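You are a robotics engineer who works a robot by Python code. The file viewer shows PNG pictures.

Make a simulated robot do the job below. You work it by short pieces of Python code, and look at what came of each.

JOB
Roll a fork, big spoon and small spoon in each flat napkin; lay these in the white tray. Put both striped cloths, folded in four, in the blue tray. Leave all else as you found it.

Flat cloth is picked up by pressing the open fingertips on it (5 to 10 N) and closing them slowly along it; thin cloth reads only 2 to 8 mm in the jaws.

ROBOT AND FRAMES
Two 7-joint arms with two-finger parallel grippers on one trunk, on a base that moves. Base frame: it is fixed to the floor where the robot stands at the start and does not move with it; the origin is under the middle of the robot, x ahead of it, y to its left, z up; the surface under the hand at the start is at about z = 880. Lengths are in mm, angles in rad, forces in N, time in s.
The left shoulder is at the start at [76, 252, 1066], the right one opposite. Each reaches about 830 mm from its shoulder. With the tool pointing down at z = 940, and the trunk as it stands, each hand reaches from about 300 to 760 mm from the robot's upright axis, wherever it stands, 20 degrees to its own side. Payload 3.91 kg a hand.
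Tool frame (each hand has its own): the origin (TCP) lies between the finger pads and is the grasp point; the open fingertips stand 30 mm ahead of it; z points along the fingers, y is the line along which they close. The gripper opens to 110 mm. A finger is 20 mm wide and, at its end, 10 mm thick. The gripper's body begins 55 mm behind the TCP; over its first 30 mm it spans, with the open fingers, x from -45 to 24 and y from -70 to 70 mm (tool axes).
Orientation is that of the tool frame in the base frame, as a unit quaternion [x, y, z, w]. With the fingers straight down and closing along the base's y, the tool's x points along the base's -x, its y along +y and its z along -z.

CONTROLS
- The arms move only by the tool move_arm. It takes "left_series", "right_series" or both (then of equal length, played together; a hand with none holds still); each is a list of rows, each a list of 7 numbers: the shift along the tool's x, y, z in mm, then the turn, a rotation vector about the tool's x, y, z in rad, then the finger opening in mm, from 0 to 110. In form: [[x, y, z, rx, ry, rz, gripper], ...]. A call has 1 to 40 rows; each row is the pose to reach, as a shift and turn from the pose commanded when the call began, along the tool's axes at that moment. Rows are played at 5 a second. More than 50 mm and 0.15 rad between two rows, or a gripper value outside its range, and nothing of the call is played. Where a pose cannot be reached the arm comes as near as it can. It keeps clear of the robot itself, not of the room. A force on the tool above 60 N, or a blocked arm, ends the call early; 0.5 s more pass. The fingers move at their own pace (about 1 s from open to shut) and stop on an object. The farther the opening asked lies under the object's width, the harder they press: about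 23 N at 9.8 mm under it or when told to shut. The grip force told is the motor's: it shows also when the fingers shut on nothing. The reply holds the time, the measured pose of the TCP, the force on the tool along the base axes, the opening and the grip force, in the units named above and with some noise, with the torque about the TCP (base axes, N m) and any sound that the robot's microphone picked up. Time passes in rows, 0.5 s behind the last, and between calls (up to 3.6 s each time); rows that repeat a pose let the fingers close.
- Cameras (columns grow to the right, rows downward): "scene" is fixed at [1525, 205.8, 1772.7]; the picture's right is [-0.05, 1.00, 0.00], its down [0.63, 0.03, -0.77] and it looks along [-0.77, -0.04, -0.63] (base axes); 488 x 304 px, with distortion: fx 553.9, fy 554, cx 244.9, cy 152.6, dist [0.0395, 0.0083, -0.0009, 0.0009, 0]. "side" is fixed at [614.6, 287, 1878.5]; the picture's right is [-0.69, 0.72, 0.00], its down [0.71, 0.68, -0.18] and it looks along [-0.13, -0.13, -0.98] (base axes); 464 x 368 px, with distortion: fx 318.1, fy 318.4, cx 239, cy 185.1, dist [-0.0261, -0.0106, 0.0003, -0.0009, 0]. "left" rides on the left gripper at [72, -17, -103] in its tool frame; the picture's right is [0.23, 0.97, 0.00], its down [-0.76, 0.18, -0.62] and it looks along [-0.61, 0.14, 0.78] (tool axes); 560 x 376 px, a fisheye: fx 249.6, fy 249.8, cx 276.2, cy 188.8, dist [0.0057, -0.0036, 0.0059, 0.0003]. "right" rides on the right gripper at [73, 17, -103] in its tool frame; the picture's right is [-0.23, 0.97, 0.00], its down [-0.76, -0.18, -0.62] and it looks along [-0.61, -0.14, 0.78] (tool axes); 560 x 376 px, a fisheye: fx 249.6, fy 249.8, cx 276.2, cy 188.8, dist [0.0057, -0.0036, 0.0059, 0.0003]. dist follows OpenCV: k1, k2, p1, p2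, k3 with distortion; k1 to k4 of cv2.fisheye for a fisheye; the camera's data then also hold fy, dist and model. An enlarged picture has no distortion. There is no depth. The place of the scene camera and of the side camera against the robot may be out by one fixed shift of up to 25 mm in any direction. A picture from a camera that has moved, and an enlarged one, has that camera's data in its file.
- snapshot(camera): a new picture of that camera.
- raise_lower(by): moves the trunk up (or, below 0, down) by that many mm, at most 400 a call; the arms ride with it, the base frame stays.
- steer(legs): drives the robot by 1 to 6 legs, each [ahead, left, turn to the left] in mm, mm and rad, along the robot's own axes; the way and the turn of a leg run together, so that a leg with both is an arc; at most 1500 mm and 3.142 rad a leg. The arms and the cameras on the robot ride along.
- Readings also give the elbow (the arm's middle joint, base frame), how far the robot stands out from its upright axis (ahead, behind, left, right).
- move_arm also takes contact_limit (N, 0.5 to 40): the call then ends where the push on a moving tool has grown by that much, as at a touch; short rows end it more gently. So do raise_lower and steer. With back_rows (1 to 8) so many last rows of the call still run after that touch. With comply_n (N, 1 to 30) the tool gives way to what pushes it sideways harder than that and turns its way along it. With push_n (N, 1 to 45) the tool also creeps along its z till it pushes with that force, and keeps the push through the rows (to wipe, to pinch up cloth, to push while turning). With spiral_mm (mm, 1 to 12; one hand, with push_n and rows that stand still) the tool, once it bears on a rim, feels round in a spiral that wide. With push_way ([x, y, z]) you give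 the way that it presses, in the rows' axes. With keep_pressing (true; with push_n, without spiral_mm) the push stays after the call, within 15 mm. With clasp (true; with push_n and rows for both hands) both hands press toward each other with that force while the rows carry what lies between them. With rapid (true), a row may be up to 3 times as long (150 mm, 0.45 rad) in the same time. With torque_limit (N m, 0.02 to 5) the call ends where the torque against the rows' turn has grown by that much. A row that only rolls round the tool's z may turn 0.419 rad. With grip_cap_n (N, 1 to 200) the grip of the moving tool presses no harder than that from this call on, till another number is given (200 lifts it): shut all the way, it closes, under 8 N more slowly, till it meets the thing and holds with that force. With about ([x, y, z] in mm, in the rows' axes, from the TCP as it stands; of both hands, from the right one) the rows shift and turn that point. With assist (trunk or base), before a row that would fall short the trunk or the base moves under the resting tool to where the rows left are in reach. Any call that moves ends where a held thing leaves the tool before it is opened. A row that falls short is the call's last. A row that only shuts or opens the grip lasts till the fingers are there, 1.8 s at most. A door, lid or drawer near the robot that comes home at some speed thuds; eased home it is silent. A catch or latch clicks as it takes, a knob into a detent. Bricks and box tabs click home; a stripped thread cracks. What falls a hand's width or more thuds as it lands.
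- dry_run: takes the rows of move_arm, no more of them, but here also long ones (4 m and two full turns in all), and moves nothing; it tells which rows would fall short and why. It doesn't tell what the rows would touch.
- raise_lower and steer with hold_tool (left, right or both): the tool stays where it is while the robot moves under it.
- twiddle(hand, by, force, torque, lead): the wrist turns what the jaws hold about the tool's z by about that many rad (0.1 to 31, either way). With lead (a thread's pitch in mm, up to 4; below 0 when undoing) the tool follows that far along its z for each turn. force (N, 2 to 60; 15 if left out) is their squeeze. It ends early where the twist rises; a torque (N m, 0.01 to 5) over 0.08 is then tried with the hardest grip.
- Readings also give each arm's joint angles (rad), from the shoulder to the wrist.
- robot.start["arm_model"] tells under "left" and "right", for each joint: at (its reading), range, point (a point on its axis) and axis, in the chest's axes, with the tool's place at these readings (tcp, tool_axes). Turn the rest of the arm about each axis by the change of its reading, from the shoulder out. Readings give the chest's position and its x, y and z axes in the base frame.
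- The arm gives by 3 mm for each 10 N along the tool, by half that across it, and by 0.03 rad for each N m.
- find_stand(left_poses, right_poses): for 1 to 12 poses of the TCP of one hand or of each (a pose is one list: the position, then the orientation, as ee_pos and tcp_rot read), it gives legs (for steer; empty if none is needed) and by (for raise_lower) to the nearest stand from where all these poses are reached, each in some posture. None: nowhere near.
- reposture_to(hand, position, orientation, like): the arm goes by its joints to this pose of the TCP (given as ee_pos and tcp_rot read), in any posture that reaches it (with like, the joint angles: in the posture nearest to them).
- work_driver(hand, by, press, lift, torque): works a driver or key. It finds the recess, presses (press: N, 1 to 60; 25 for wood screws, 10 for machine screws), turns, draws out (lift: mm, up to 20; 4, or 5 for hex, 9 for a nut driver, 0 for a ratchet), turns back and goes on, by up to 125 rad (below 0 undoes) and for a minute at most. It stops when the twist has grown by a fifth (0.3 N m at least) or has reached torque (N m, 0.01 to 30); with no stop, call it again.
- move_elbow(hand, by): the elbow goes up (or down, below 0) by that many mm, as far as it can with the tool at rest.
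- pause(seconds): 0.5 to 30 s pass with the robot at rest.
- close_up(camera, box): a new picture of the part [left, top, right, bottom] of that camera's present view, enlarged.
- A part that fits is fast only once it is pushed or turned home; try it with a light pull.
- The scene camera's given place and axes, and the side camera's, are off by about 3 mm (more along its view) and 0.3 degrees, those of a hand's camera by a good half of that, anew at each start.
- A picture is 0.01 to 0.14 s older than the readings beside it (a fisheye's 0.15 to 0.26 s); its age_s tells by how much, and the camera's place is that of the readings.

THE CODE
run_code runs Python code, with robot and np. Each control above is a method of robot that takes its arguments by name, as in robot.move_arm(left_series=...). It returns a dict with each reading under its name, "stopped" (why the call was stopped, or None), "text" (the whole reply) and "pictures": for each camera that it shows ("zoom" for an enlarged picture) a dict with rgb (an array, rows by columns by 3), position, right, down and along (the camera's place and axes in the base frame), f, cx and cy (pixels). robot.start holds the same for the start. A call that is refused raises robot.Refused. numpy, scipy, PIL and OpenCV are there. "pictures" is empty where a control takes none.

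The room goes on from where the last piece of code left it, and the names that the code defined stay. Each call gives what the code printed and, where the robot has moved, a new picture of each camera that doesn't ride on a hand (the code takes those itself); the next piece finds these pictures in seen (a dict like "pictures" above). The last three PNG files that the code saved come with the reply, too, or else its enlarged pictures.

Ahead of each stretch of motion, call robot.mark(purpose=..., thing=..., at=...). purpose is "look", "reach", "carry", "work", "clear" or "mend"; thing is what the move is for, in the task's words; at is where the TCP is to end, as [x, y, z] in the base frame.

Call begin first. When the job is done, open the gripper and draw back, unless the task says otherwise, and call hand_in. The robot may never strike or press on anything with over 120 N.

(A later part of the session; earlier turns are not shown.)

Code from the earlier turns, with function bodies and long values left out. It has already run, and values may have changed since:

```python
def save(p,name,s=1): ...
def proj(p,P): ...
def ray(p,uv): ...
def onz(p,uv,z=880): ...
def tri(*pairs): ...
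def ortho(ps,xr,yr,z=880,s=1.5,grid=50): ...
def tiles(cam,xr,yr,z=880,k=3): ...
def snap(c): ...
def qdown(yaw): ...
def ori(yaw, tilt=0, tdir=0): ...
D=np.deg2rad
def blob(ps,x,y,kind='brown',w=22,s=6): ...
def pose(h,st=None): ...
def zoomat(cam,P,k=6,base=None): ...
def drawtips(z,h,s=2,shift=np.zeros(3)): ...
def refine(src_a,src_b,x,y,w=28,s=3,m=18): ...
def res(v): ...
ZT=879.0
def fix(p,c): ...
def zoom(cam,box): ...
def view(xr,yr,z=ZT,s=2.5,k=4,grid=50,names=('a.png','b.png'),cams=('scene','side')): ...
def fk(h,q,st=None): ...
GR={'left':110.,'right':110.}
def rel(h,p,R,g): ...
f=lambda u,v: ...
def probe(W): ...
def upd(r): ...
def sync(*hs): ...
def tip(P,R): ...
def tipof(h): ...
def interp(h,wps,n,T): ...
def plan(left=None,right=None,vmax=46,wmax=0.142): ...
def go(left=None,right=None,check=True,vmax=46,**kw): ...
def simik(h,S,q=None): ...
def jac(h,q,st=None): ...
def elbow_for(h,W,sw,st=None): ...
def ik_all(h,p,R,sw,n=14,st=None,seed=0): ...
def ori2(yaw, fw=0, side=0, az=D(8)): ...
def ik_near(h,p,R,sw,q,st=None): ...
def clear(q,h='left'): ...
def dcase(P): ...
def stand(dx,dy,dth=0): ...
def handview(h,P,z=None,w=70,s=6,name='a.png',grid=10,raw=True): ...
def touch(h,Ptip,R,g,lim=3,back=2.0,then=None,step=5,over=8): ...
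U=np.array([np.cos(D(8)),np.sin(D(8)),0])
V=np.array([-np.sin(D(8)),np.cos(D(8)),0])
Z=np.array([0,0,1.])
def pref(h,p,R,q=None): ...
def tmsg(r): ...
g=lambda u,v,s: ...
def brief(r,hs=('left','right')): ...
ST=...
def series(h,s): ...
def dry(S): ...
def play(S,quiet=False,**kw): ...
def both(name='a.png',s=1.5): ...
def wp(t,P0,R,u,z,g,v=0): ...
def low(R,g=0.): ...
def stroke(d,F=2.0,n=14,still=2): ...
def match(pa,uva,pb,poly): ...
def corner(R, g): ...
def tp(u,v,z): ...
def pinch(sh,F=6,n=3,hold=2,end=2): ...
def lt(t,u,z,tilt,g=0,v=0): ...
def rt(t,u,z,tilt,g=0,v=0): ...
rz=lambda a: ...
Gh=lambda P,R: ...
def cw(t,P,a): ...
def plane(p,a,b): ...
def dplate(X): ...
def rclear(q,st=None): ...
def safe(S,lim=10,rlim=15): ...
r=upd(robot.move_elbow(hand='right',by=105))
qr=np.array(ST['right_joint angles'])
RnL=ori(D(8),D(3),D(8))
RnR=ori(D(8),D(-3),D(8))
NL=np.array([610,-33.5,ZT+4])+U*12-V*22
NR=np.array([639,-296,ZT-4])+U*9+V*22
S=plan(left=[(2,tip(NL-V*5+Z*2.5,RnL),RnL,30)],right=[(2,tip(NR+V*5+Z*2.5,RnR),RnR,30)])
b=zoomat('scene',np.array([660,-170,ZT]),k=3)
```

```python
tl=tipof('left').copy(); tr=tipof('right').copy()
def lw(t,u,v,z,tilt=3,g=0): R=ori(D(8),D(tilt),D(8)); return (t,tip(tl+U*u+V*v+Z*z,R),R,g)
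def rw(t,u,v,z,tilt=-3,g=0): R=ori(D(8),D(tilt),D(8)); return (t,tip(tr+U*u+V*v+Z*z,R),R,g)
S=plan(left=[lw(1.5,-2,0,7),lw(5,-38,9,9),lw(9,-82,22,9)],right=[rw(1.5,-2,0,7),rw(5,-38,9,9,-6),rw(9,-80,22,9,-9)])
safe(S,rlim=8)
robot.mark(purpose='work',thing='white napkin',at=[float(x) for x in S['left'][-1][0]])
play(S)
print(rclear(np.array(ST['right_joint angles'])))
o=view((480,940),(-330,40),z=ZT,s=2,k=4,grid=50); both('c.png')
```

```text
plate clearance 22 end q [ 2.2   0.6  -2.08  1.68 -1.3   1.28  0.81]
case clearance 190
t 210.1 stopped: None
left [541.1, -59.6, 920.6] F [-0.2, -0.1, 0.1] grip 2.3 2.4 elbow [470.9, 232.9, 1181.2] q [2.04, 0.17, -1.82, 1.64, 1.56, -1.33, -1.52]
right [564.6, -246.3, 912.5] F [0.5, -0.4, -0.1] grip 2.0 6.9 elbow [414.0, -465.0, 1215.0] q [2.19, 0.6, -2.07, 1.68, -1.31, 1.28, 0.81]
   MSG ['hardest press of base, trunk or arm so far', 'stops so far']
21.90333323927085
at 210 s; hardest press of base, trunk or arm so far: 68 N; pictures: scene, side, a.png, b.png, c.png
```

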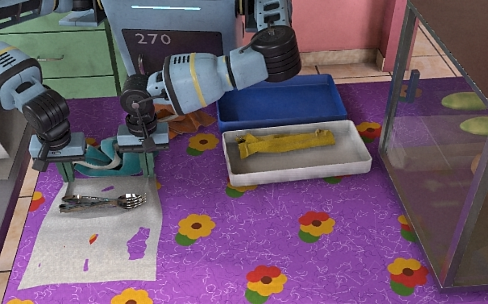

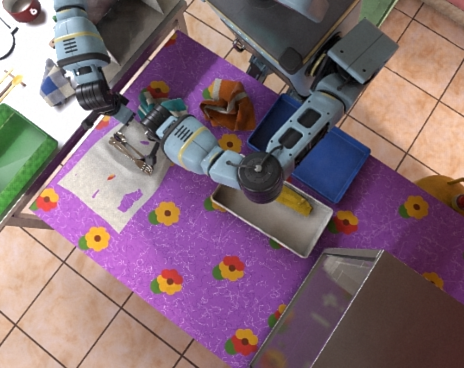

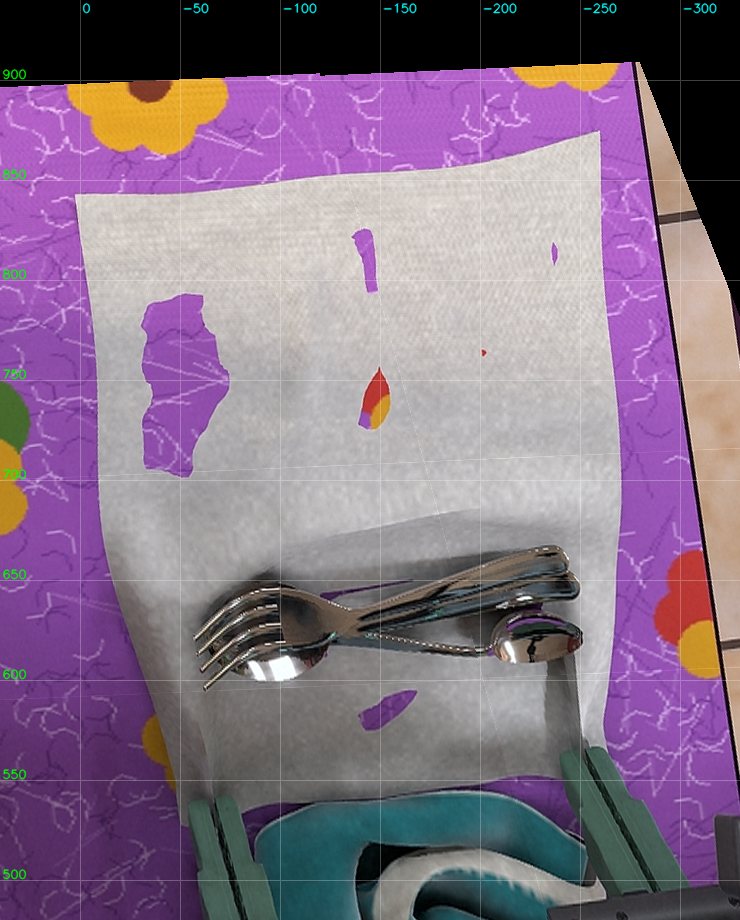

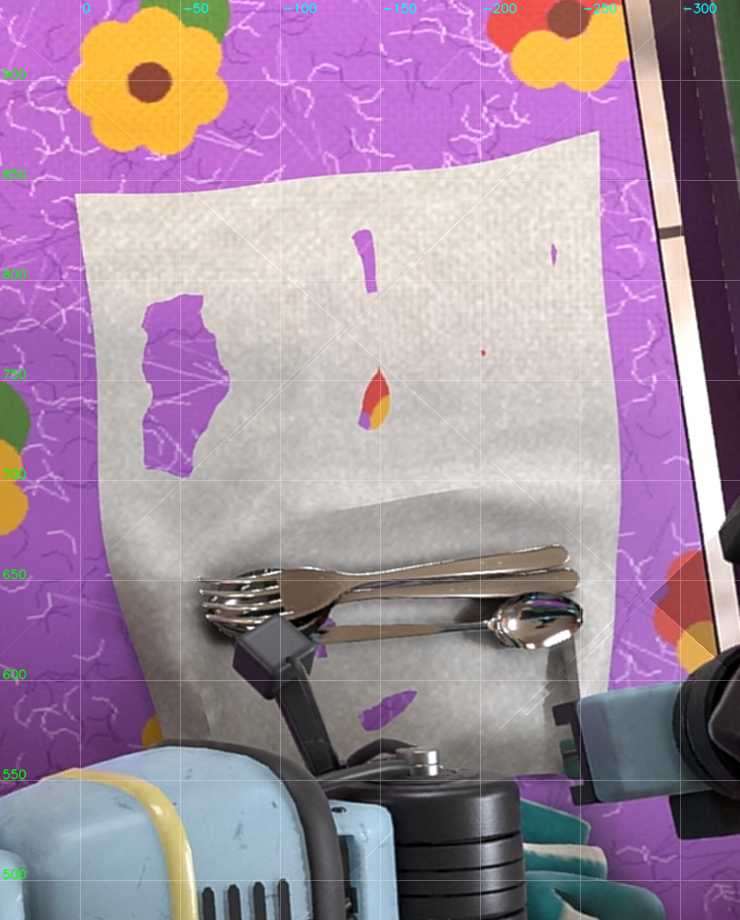

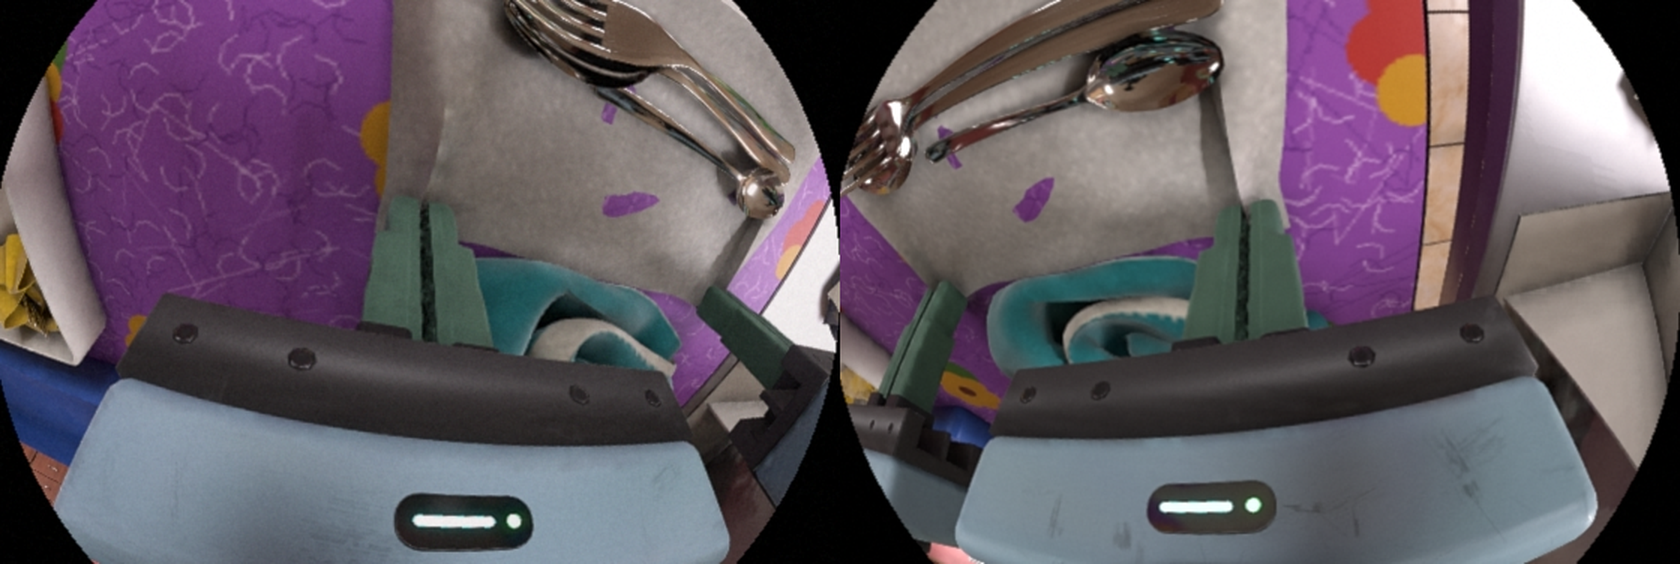

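```python
tl=tipof('left').copy(); tr=tipof('right').copy(); tl[2]=ZT+4; tr[2]=ZT-3
S=plan(left=[lw(3,18,0,40),lw(6,54,0,60),lw(9,92,1,58),lw(12,124,2,42)],
       right=[rw(3,14,0,30,-8),rw(6,42,0,45,-7),rw(9,74,1,43,-7),rw(12,100,2,27,-7)])
safe(S,rlim=8)
robot.mark(purpose='work',thing='white napkin',at=[float(x) for x in S['left'][-1][0]])
play(S)
Pc=np.array([640,-150,ZT+10])
a=zoomat('scene',Pc,k=3.5); b=zoomat('side',Pc,k=4); save(a['rgb'],'a.png',1.8); save(b['rgb'],'b.png',1.6); both('c.png')
```

```text
plate clearance 25 end q [ 2.13  0.4  -2.01  1.21 -1.23  1.37  0.57]
case clearance 188
t 212.8 stopped: None
left [663.4, -41.2, 952.5] F [-0.9, -0.3, 0.6] grip 2.3 2.2 elbow [471.9, 205.2, 1179.0] q [2.03, 0.09, -1.74, 1.12, 1.64, -1.42, -1.96]
right [661.9, -230.5, 928.9] F [0.0, 0.1, 0.2] grip 2.0 7.0 elbow [445.1, -400.9, 1202.7] q [2.13, 0.39, -2.02, 1.21, -1.23, 1.37, 0.57]
   MSG ['hardest press of base, trunk or arm so far', 'stops so far']
at 213 s; hardest press of base, trunk or arm so far: 68 N; pictures: scene, side, a.png, b.png, c.png
```

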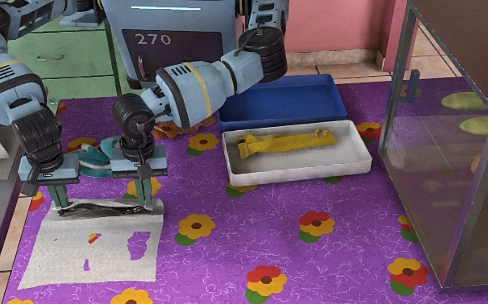

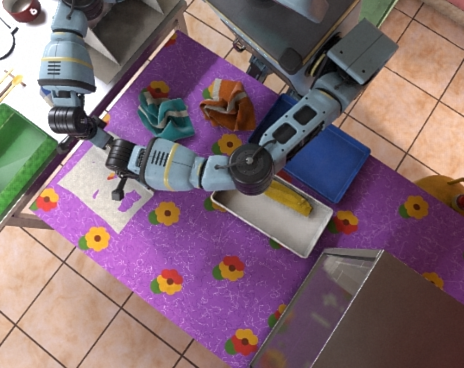

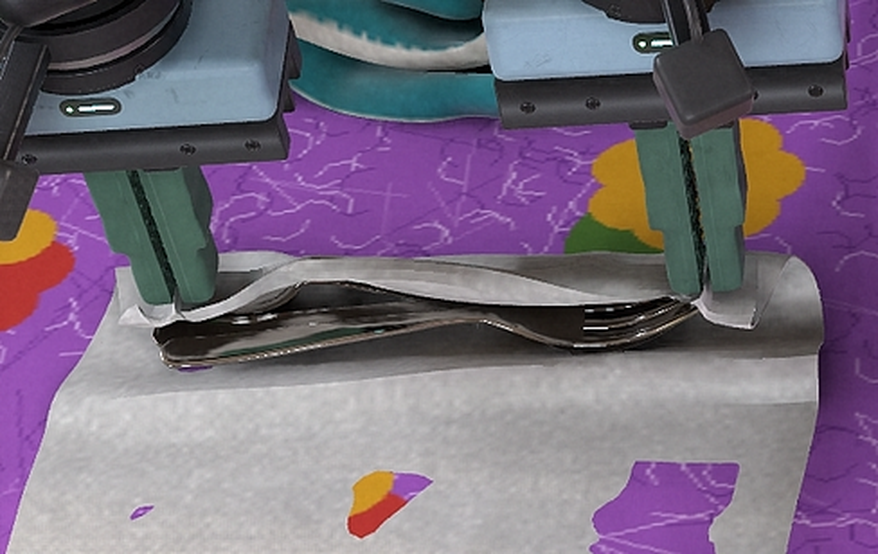

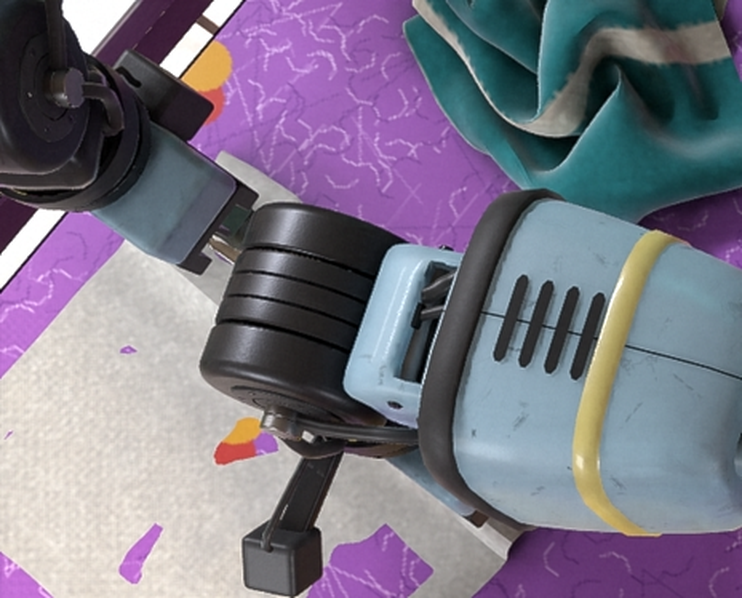

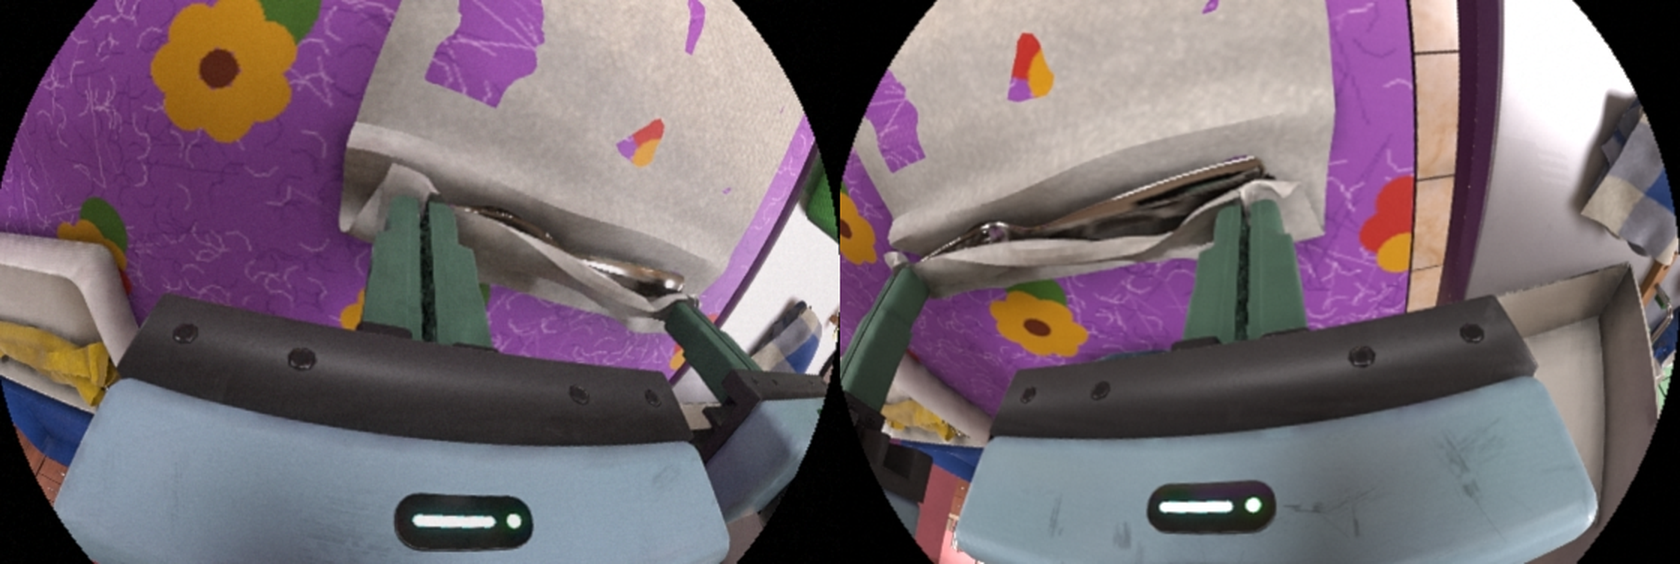

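```python
S=plan(left=[lw(2,136,3,33),lw(4,143,4,17)],right=[rw(2,113,2,23,-7),rw(4,122,2,13,-7)])
safe(S,rlim=8)
robot.mark(purpose='work',thing='white napkin',at=[float(x) for x in S['left'][-1][0]])
play(S)
a=zoomat('scene',Pc,k=3.5); b=zoomat('side',Pc,k=4); save(a['rgb'],'a.png',1.8); both('c.png')
```

```text
plate clearance 39 end q [ 2.08  0.33 -2.01  1.05 -1.22  1.38  0.49]
case clearance 220
t 214.4 stopped: None
left [682.2, -36.9, 927.5] F [-0.9, -0.1, 0.5] grip 2.3 2.0 elbow [470.9, 189.9, 1165.1] q [1.99, 0.04, -1.78, 0.99, 1.64, -1.38, -2.05]
right [683.8, -227.7, 916.1] F [0.2, 0.0, 0.2] grip 2.2 7.0 elbow [453.0, -377.9, 1186.9] q [2.07, 0.32, -2.01, 1.04, -1.22, 1.38, 0.49]
   MSG ['hardest press of base, trunk or arm so far', 'stops so far']
at 215 s; hardest press of base, trunk or arm so far: 68 N; pictures: scene, side, a.png, c.png
```

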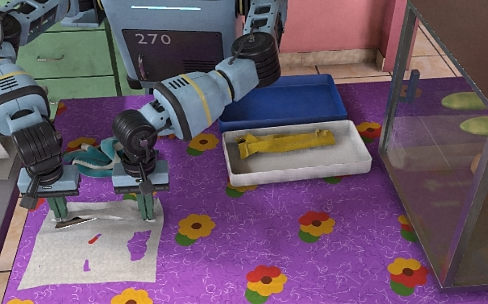

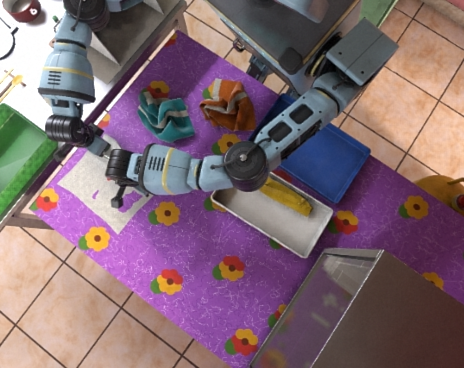

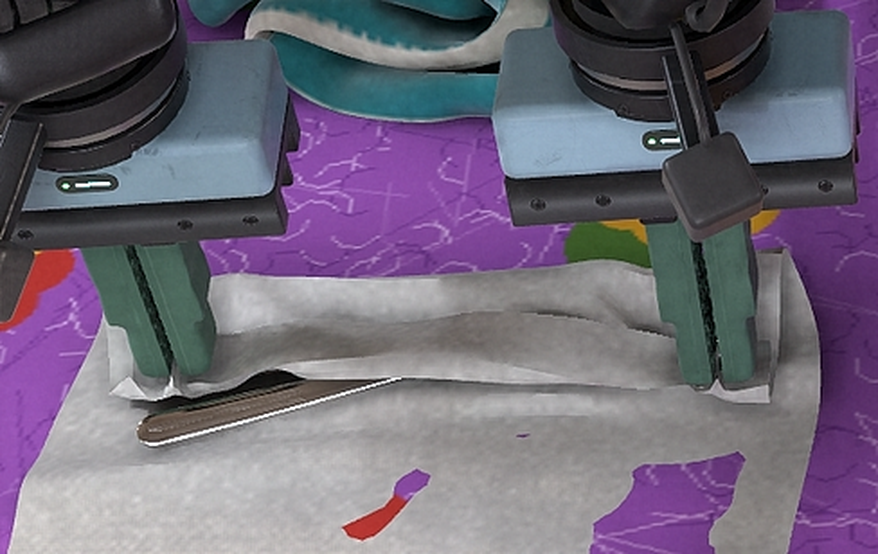

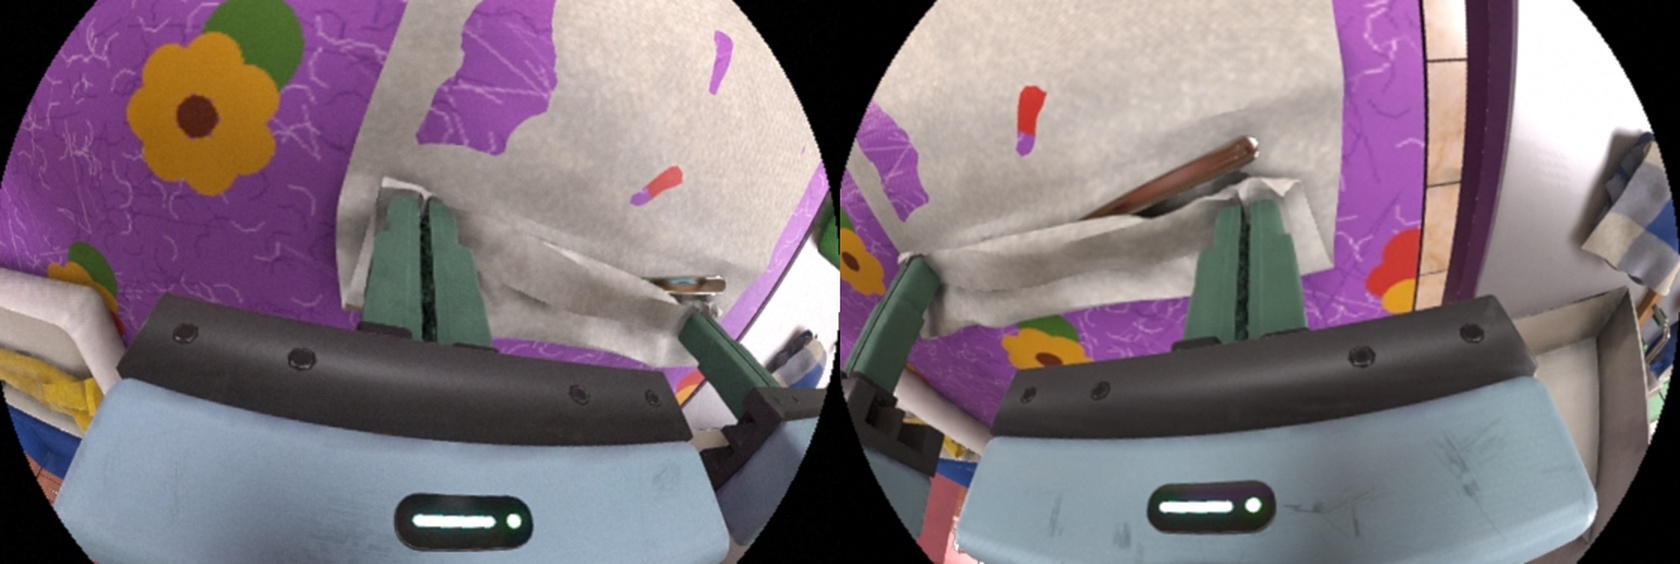

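```python
pr=snap('right'); pl=snap('left')
zr=zoomat('right',np.array([690,-210,ZT+5]),k=2.5,base=pr)
save(zr['rgb'],'a.png',2)
zs=zoomat('scene',np.array([680,-200,ZT+5]),k=6); save(zs['rgb'],'b.png',2)
o1=ortho([pr,zr],(620,740),(-280,-120),z=ZT-1,s=4,grid=20); o2=ortho([zs],(620,740),(-280,-120),z=ZT+3,s=4,grid=20)
save(np.hstack([o1,o2]),'c.png')
```

```text
at 215 s; hardest press of base, trunk or arm so far: 68 N; pictures: a.png, b.png, c.png
```

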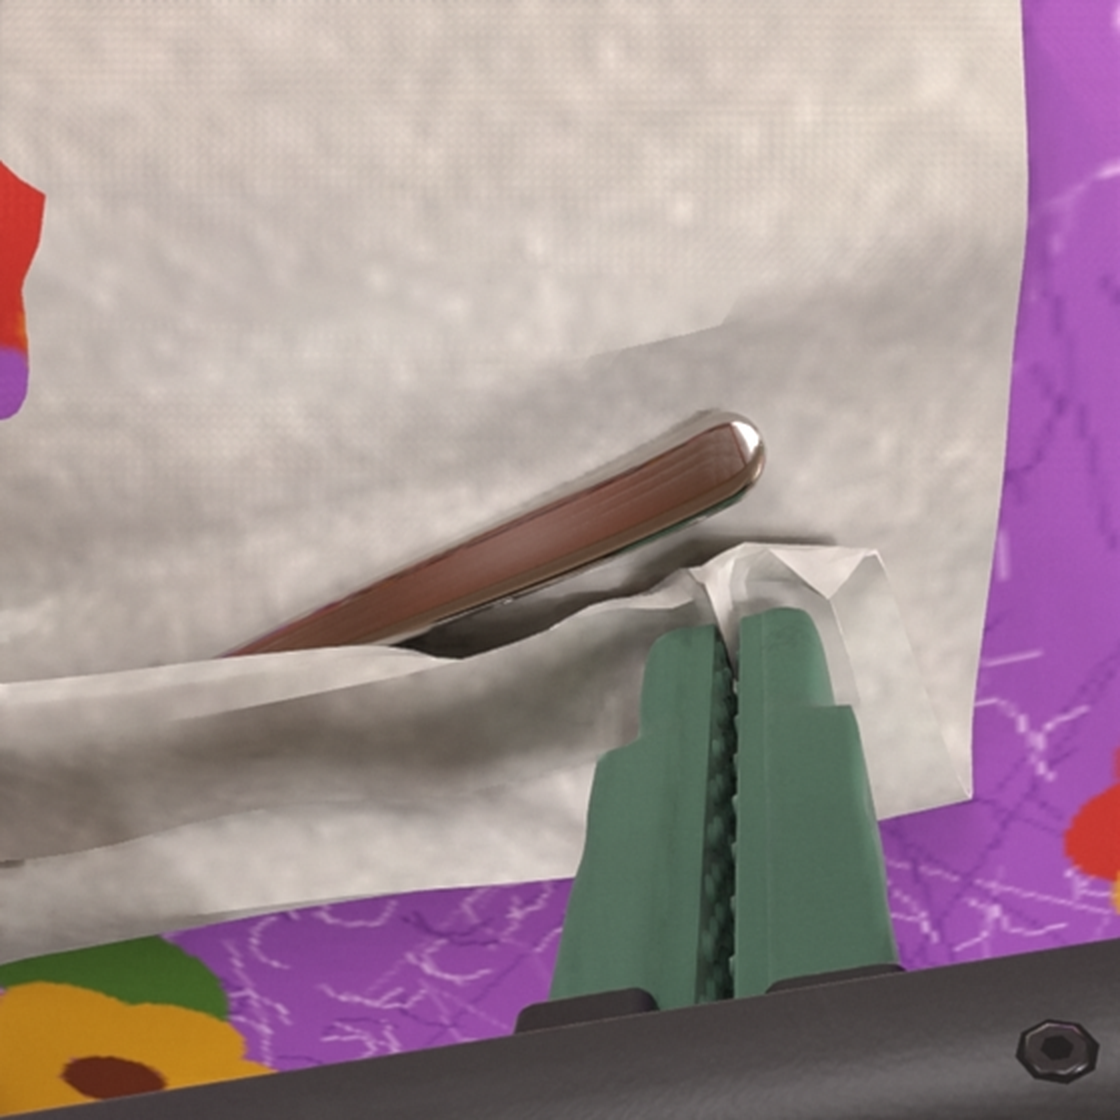

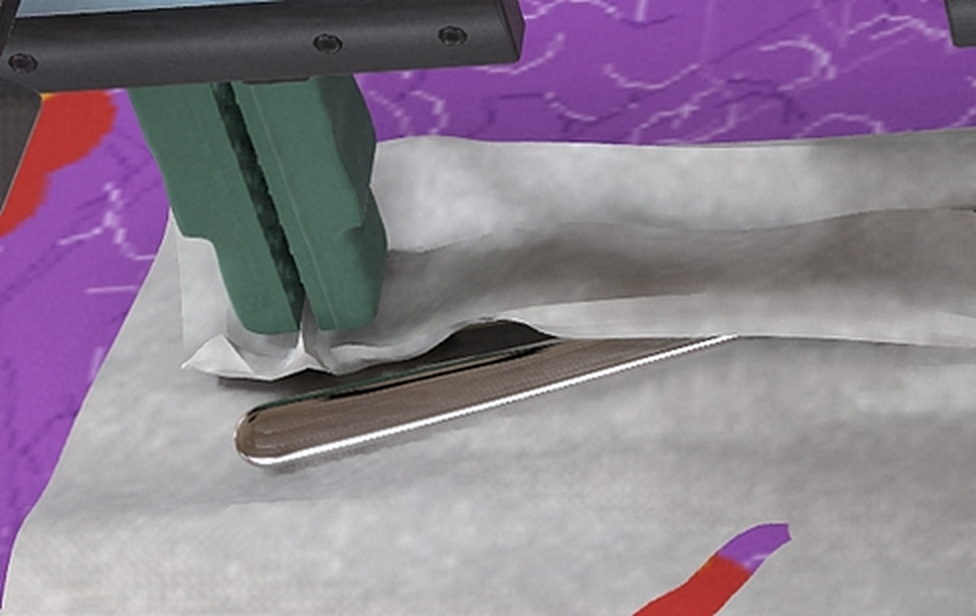

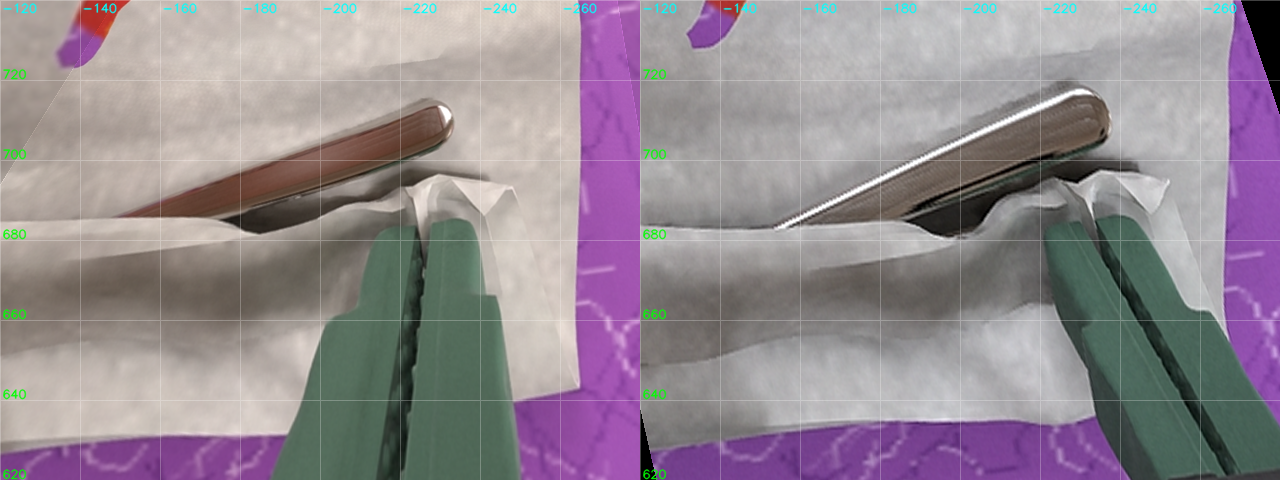

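```python
Rf=ori(D(7),D(42),D(7))
FL=np.array([832,-27,ZT])+[1,3,4]; FR=np.array([856,-236,ZT])+[-1,3,-3]
S=plan(left=[lw(1,143,4,17,3,12),lw(2.5,143,4,18,3,22),lw(4,147,4,34,6,26),(8,Gh(FL-U*60+Z*48,ori(D(8),D(26),D(8))),ori(D(8),D(26),D(8)),30),(13,Gh(FL+Z*12,Rf),Rf,30)],
       right=[rw(1,122,2,13,-7,12),rw(2.5,122,2,15,-7,22),rw(4,124,2,32,-3,26),(8,Gh(FR-U*75+Z*48,ori(D(8),D(21),D(8))),ori(D(8),D(21),D(8)),30),(13,Gh(FR+Z*12,Rf),Rf,30)])
print(len(S['left'])); safe(S,rlim=8)
robot.mark(purpose='reach',thing='white napkin',at=[float(x) for x in Gh(FL,Rf)])
play(S)
handview('left',FL,z=ZT+3,w=50,s=6,name='a.png'); handview('right',FR,z=ZT-3,w=50,s=6,name='b.png')
b=zoomat('scene',np.array([760,-140,ZT]),k=2.6); save(b['rgb'],'c.png',1.8)
for h in('left','right'): print(pose(h)[0]+corner(pose(h)[1],0))
```

```text
13
plate clearance 30 end q [ 2.01  0.31 -2.08  0.94 -1.77  0.56  0.79]
case clearance 225
t 223.1 stopped: None
left [820.0, -26.5, 920.0] F [-0.8, 0.2, 0.4] grip 29.0 0.0 elbow [465.0, 148.1, 1141.9] q [1.93, -0.09, -1.97, 0.71, 1.12, -0.92, -1.88]
right [841.4, -234.3, 912.6] F [-0.4, 0.2, -1.2] grip 29.3 0.0 elbow [454.0, -374.0, 1161.9] q [2.0, 0.3, -2.08, 0.93, -1.78, 0.56, 0.78]
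   MSG ['hardest press of base, trunk or arm so far', 'stops so far']
[833.19033475 -24.8616144  891.63927431]
[ 854.59916647 -232.78624195  884.23645754]
at 223 s; hardest press of base, trunk or arm so far: 68 N; pictures: scene, side, a.png, b.png, c.png
```

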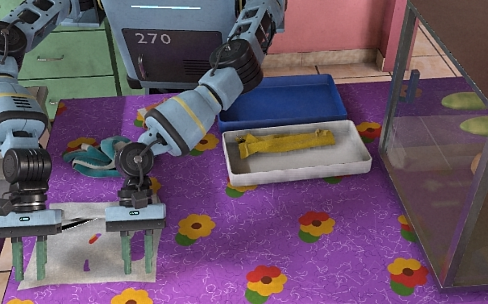

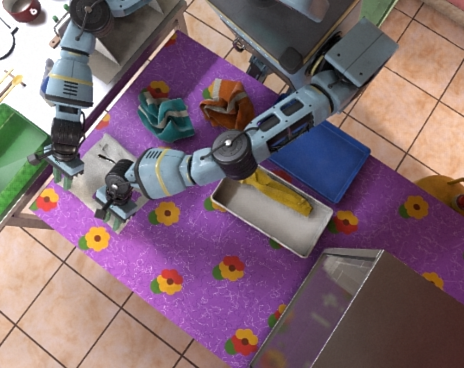

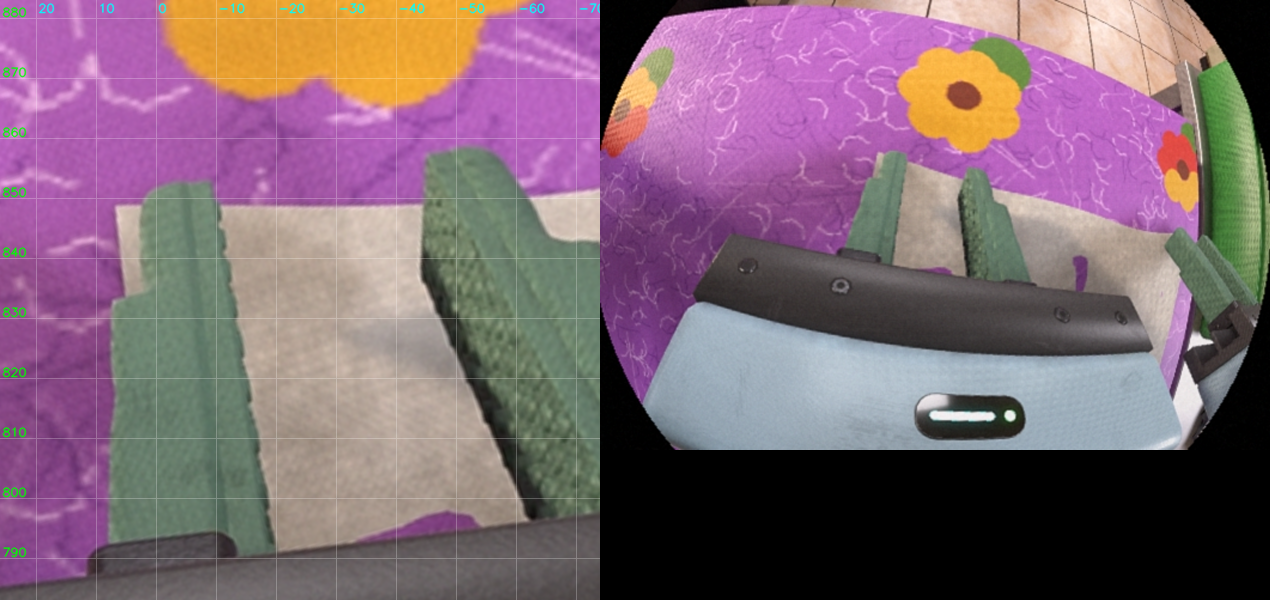

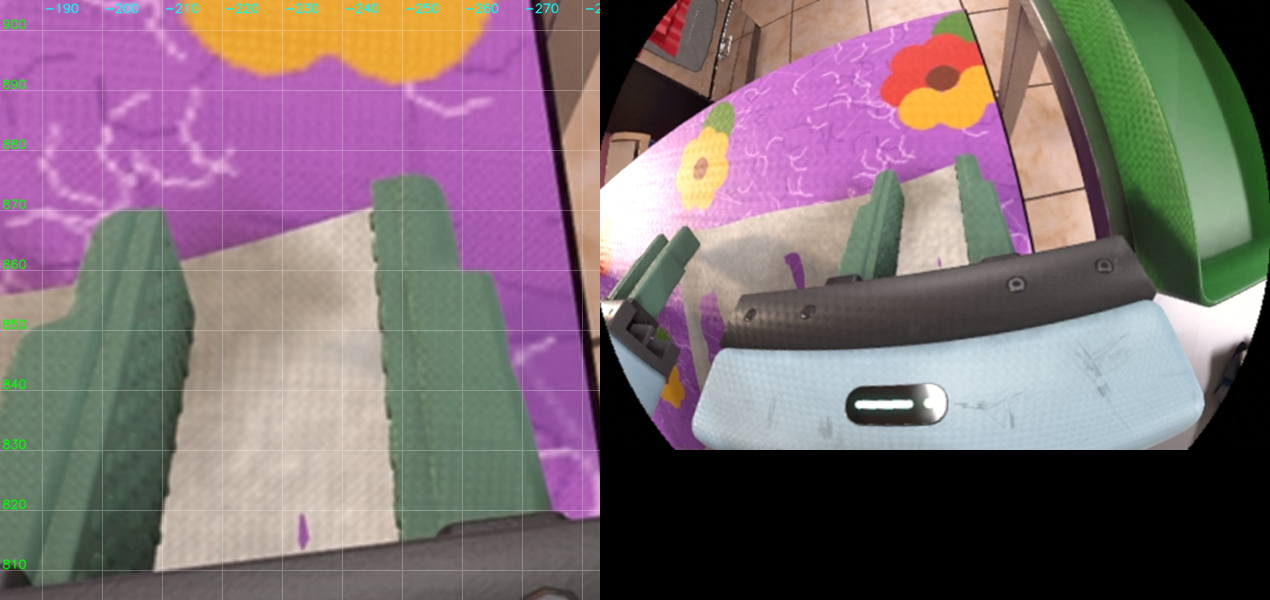

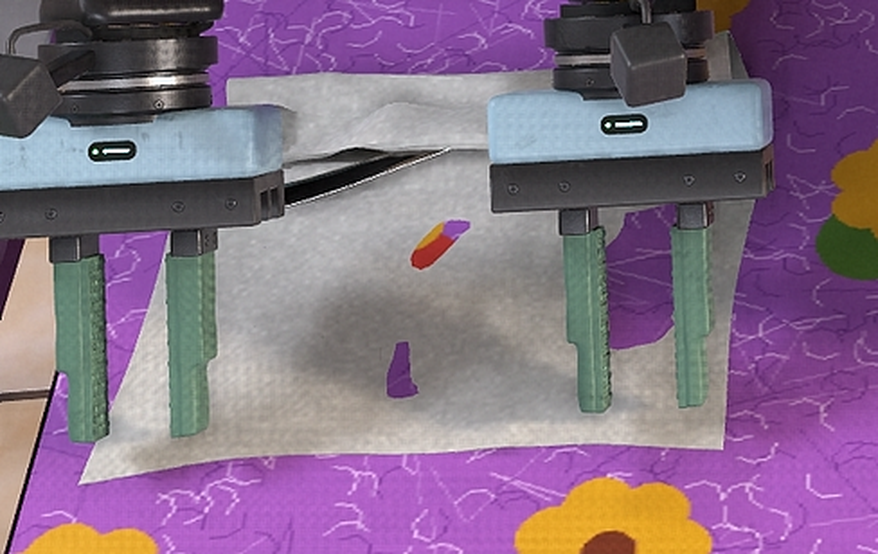

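```python
S=plan(left=[(2,Gh([837,-21.5,ZT+6],Rf),Rf,30)],right=[(2,Gh([854,-228.5,ZT+0.5],Rf),Rf,30)])
robot.mark(purpose='work',thing='white napkin',at=[float(x) for x in S['left'][-1][0]-V*10])
play(S,quiet=True)
pinch({'left':-V*11,'right':V*11},F=6,n=3,hold=2,end=2)
b=zoomat('scene',np.array([760,-140,ZT]),k=2.6); save(b['rgb'],'c.png',1.8); both('a.png')
for h in('left','right'): print(pose(h)[0]+corner(pose(h)[1],0))
```

```text
t 225.7 stopped: None
left [824.6, -33.4, 910.4] F [-1.4, 1.4, 6.4] grip 1.6 23.2 elbow [458.1, 126.8, 1127.8] q [1.88, -0.16, -1.96, 0.58, 1.12, -0.89, -1.94]
right [839.3, -220.0, 903.6] F [-0.8, -1.3, 6.7] grip 6.7 17.1 elbow [455.9, -363.3, 1155.1] q [1.98, 0.27, -2.09, 0.92, -1.82, 0.56, 0.84]
   MSG ['left_mean force', 'right_mean force', 'hardest press of base, trunk or arm so far', 'stops so far']
left tip [844.6 -30.7 888.2]
right tip [ 859.3 -217.6  881.4]
[838.00609435 -31.55668283 882.15325123]
[ 852.67520664 -218.41760696  875.32280283]
at 226 s; hardest press of base, trunk or arm so far: 68 N; pictures: scene, side, c.png, a.png
```

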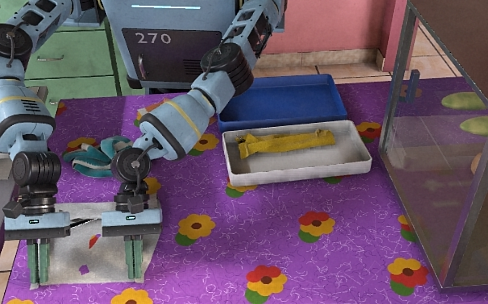

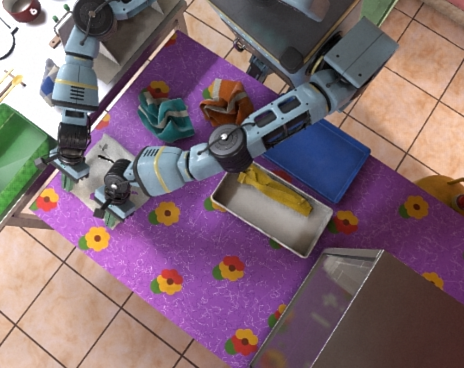

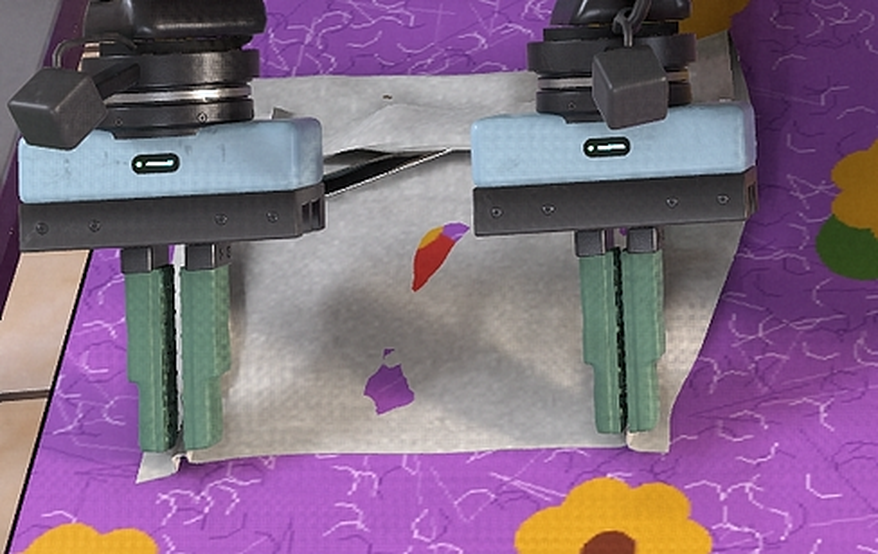

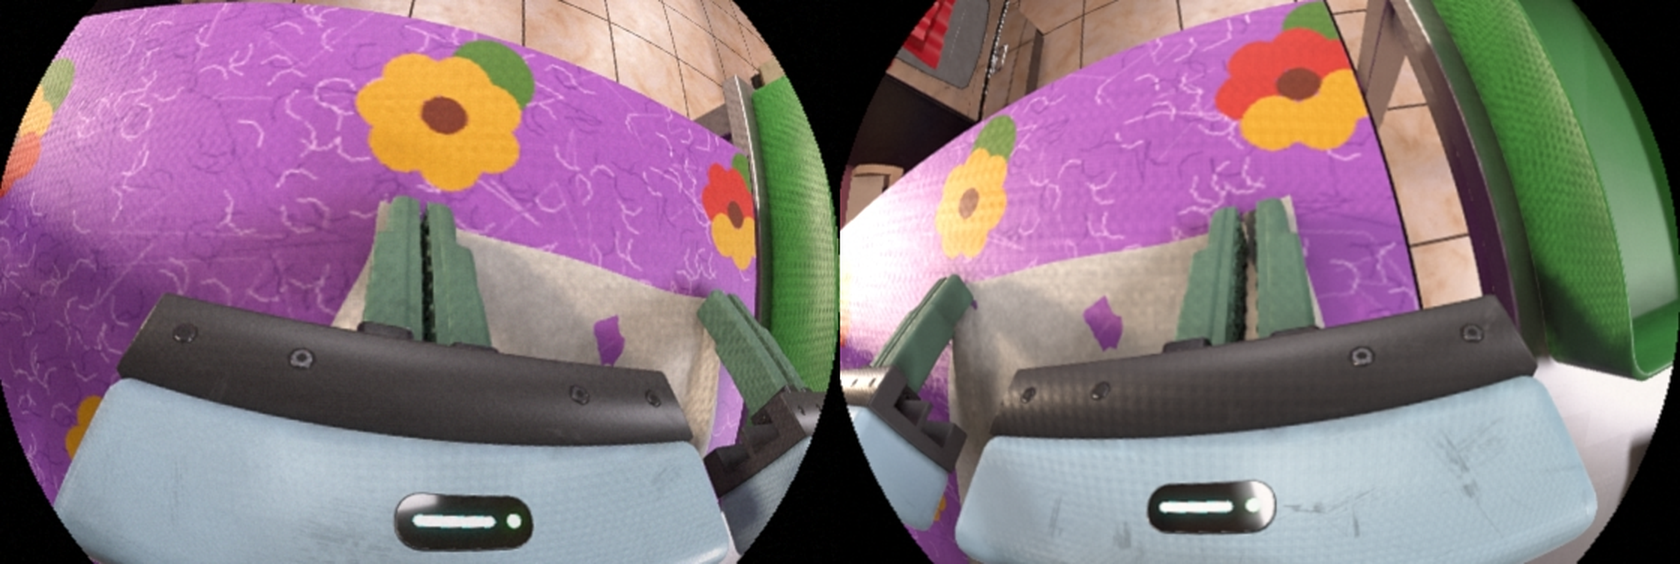

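```python
cl=pose('left')[0]+corner(Rf,0); cr=pose('right')[0]+corner(Rf,0)
def fw_(c):
    def f(t,u,v,z,tilt,g=0,yaw=7): R=ori(D(yaw),D(tilt),D(yaw)); return (t,Gh(c+U*u+V*v+Z*z,R),R,g)
    return f
lw=fw_(cl); rw=fw_(cr)
for te in(42,30,20,10):
    S=plan(left=[lw(3,-22,2,40,42),lw(7,-85,5,80,42),lw(11,-165,8,85,(42+te)/2),lw(15,-235,10,68,te),lw(18,-272,10,52,te)],
           right=[rw(3,-22,2,40,42),rw(7,-85,5,80,42),rw(11,-165,8,82,(42+te)/2),rw(15,-235,10,64,te),rw(18,-276,10,48,te)])
    out=simik('right',S['right']); print(te,[round(rclear(q)) for q,e,err in out][::2],round(rclear(out[-1][0])),out[-1][0].round(2),out[-1][1].round(),dry(S)[:60])
```

```text
42 [36, 36, 43, 49, 45, 41, 32, 21, 8] 5 [ 2.28  0.85 -2.2   2.29 -2.51  1.05  1.66] [ 357. -531. 1224.] every row is in reach
30 [36, 36, 43, 49, 50, 53, 52, 46, 35] 32 [ 2.36  0.79 -2.21  2.17 -2.12  0.98  1.44] [ 366. -516. 1250.] every row is in reach
20 [36, 36, 43, 49, 53, 60, 62, 58, 49] 47 [ 2.39  0.73 -2.2   2.04 -1.8   0.98  1.23] [ 375. -501. 1261.] every row is in reach
10 [36, 36, 43, 49, 57, 67, 68, 64, 56] 54 [ 2.37  0.67 -2.17  1.89 -1.53  1.06  1.02] [ 387. -485. 1261.] every row is in reach
at 226 s; hardest press of base, trunk or arm so far: 68 N; pictures: scene, side
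```

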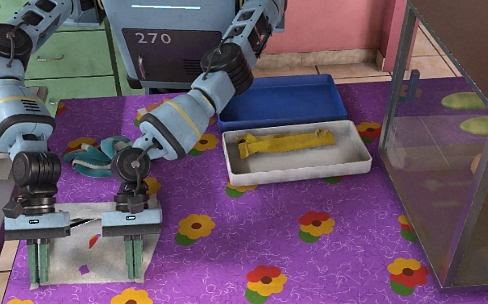

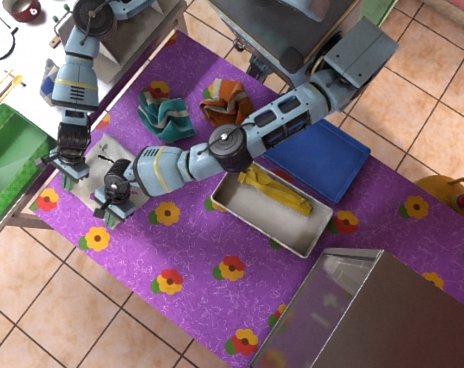

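```python
te=25
S=plan(left=[lw(3,-22,2,40,42),lw(7,-85,6,80,42),lw(11,-165,11,85,34),lw(15,-232,15,70,28),lw(18,-262,17,58,te)],
       right=[rw(3,-22,2,40,42),rw(7,-85,6,80,42),rw(11,-165,11,82,34),rw(15,-232,15,66,28),rw(18,-262,17,54,te)])
safe(S)
robot.mark(purpose='work',thing='white napkin',at=[float(x) for x in S['left'][-1][0]])
play(S)
o=view((500,780),(-310,30),z=ZT+10,s=2.5,k=4,grid=50); both('c.png')
```

```text
plate clearance 36 end q [ 2.39  0.71 -2.2   2.06 -1.91  0.96  1.32]
case clearance 189
t 229.9 stopped: None
left [572.0, -52.9, 969.0] F [-0.5, -0.2, 0.3] grip 1.6 23.5 elbow [466.1, 232.1, 1226.1] q [2.17, 0.17, -1.86, 1.78, 1.27, -1.36, -1.33]
right [586.3, -238.4, 956.1] F [0.2, 0.7, -0.8] grip 6.5 16.7 elbow [378.7, -500.1, 1254.1] q [2.37, 0.73, -2.18, 2.06, -1.93, 0.98, 1.31]
   MSG ['hardest press of base, trunk or arm so far', 'stops so far']
at 230 s; hardest press of base, trunk or arm so far: 68 N; pictures: scene, side, a.png, b.png, c.png
```

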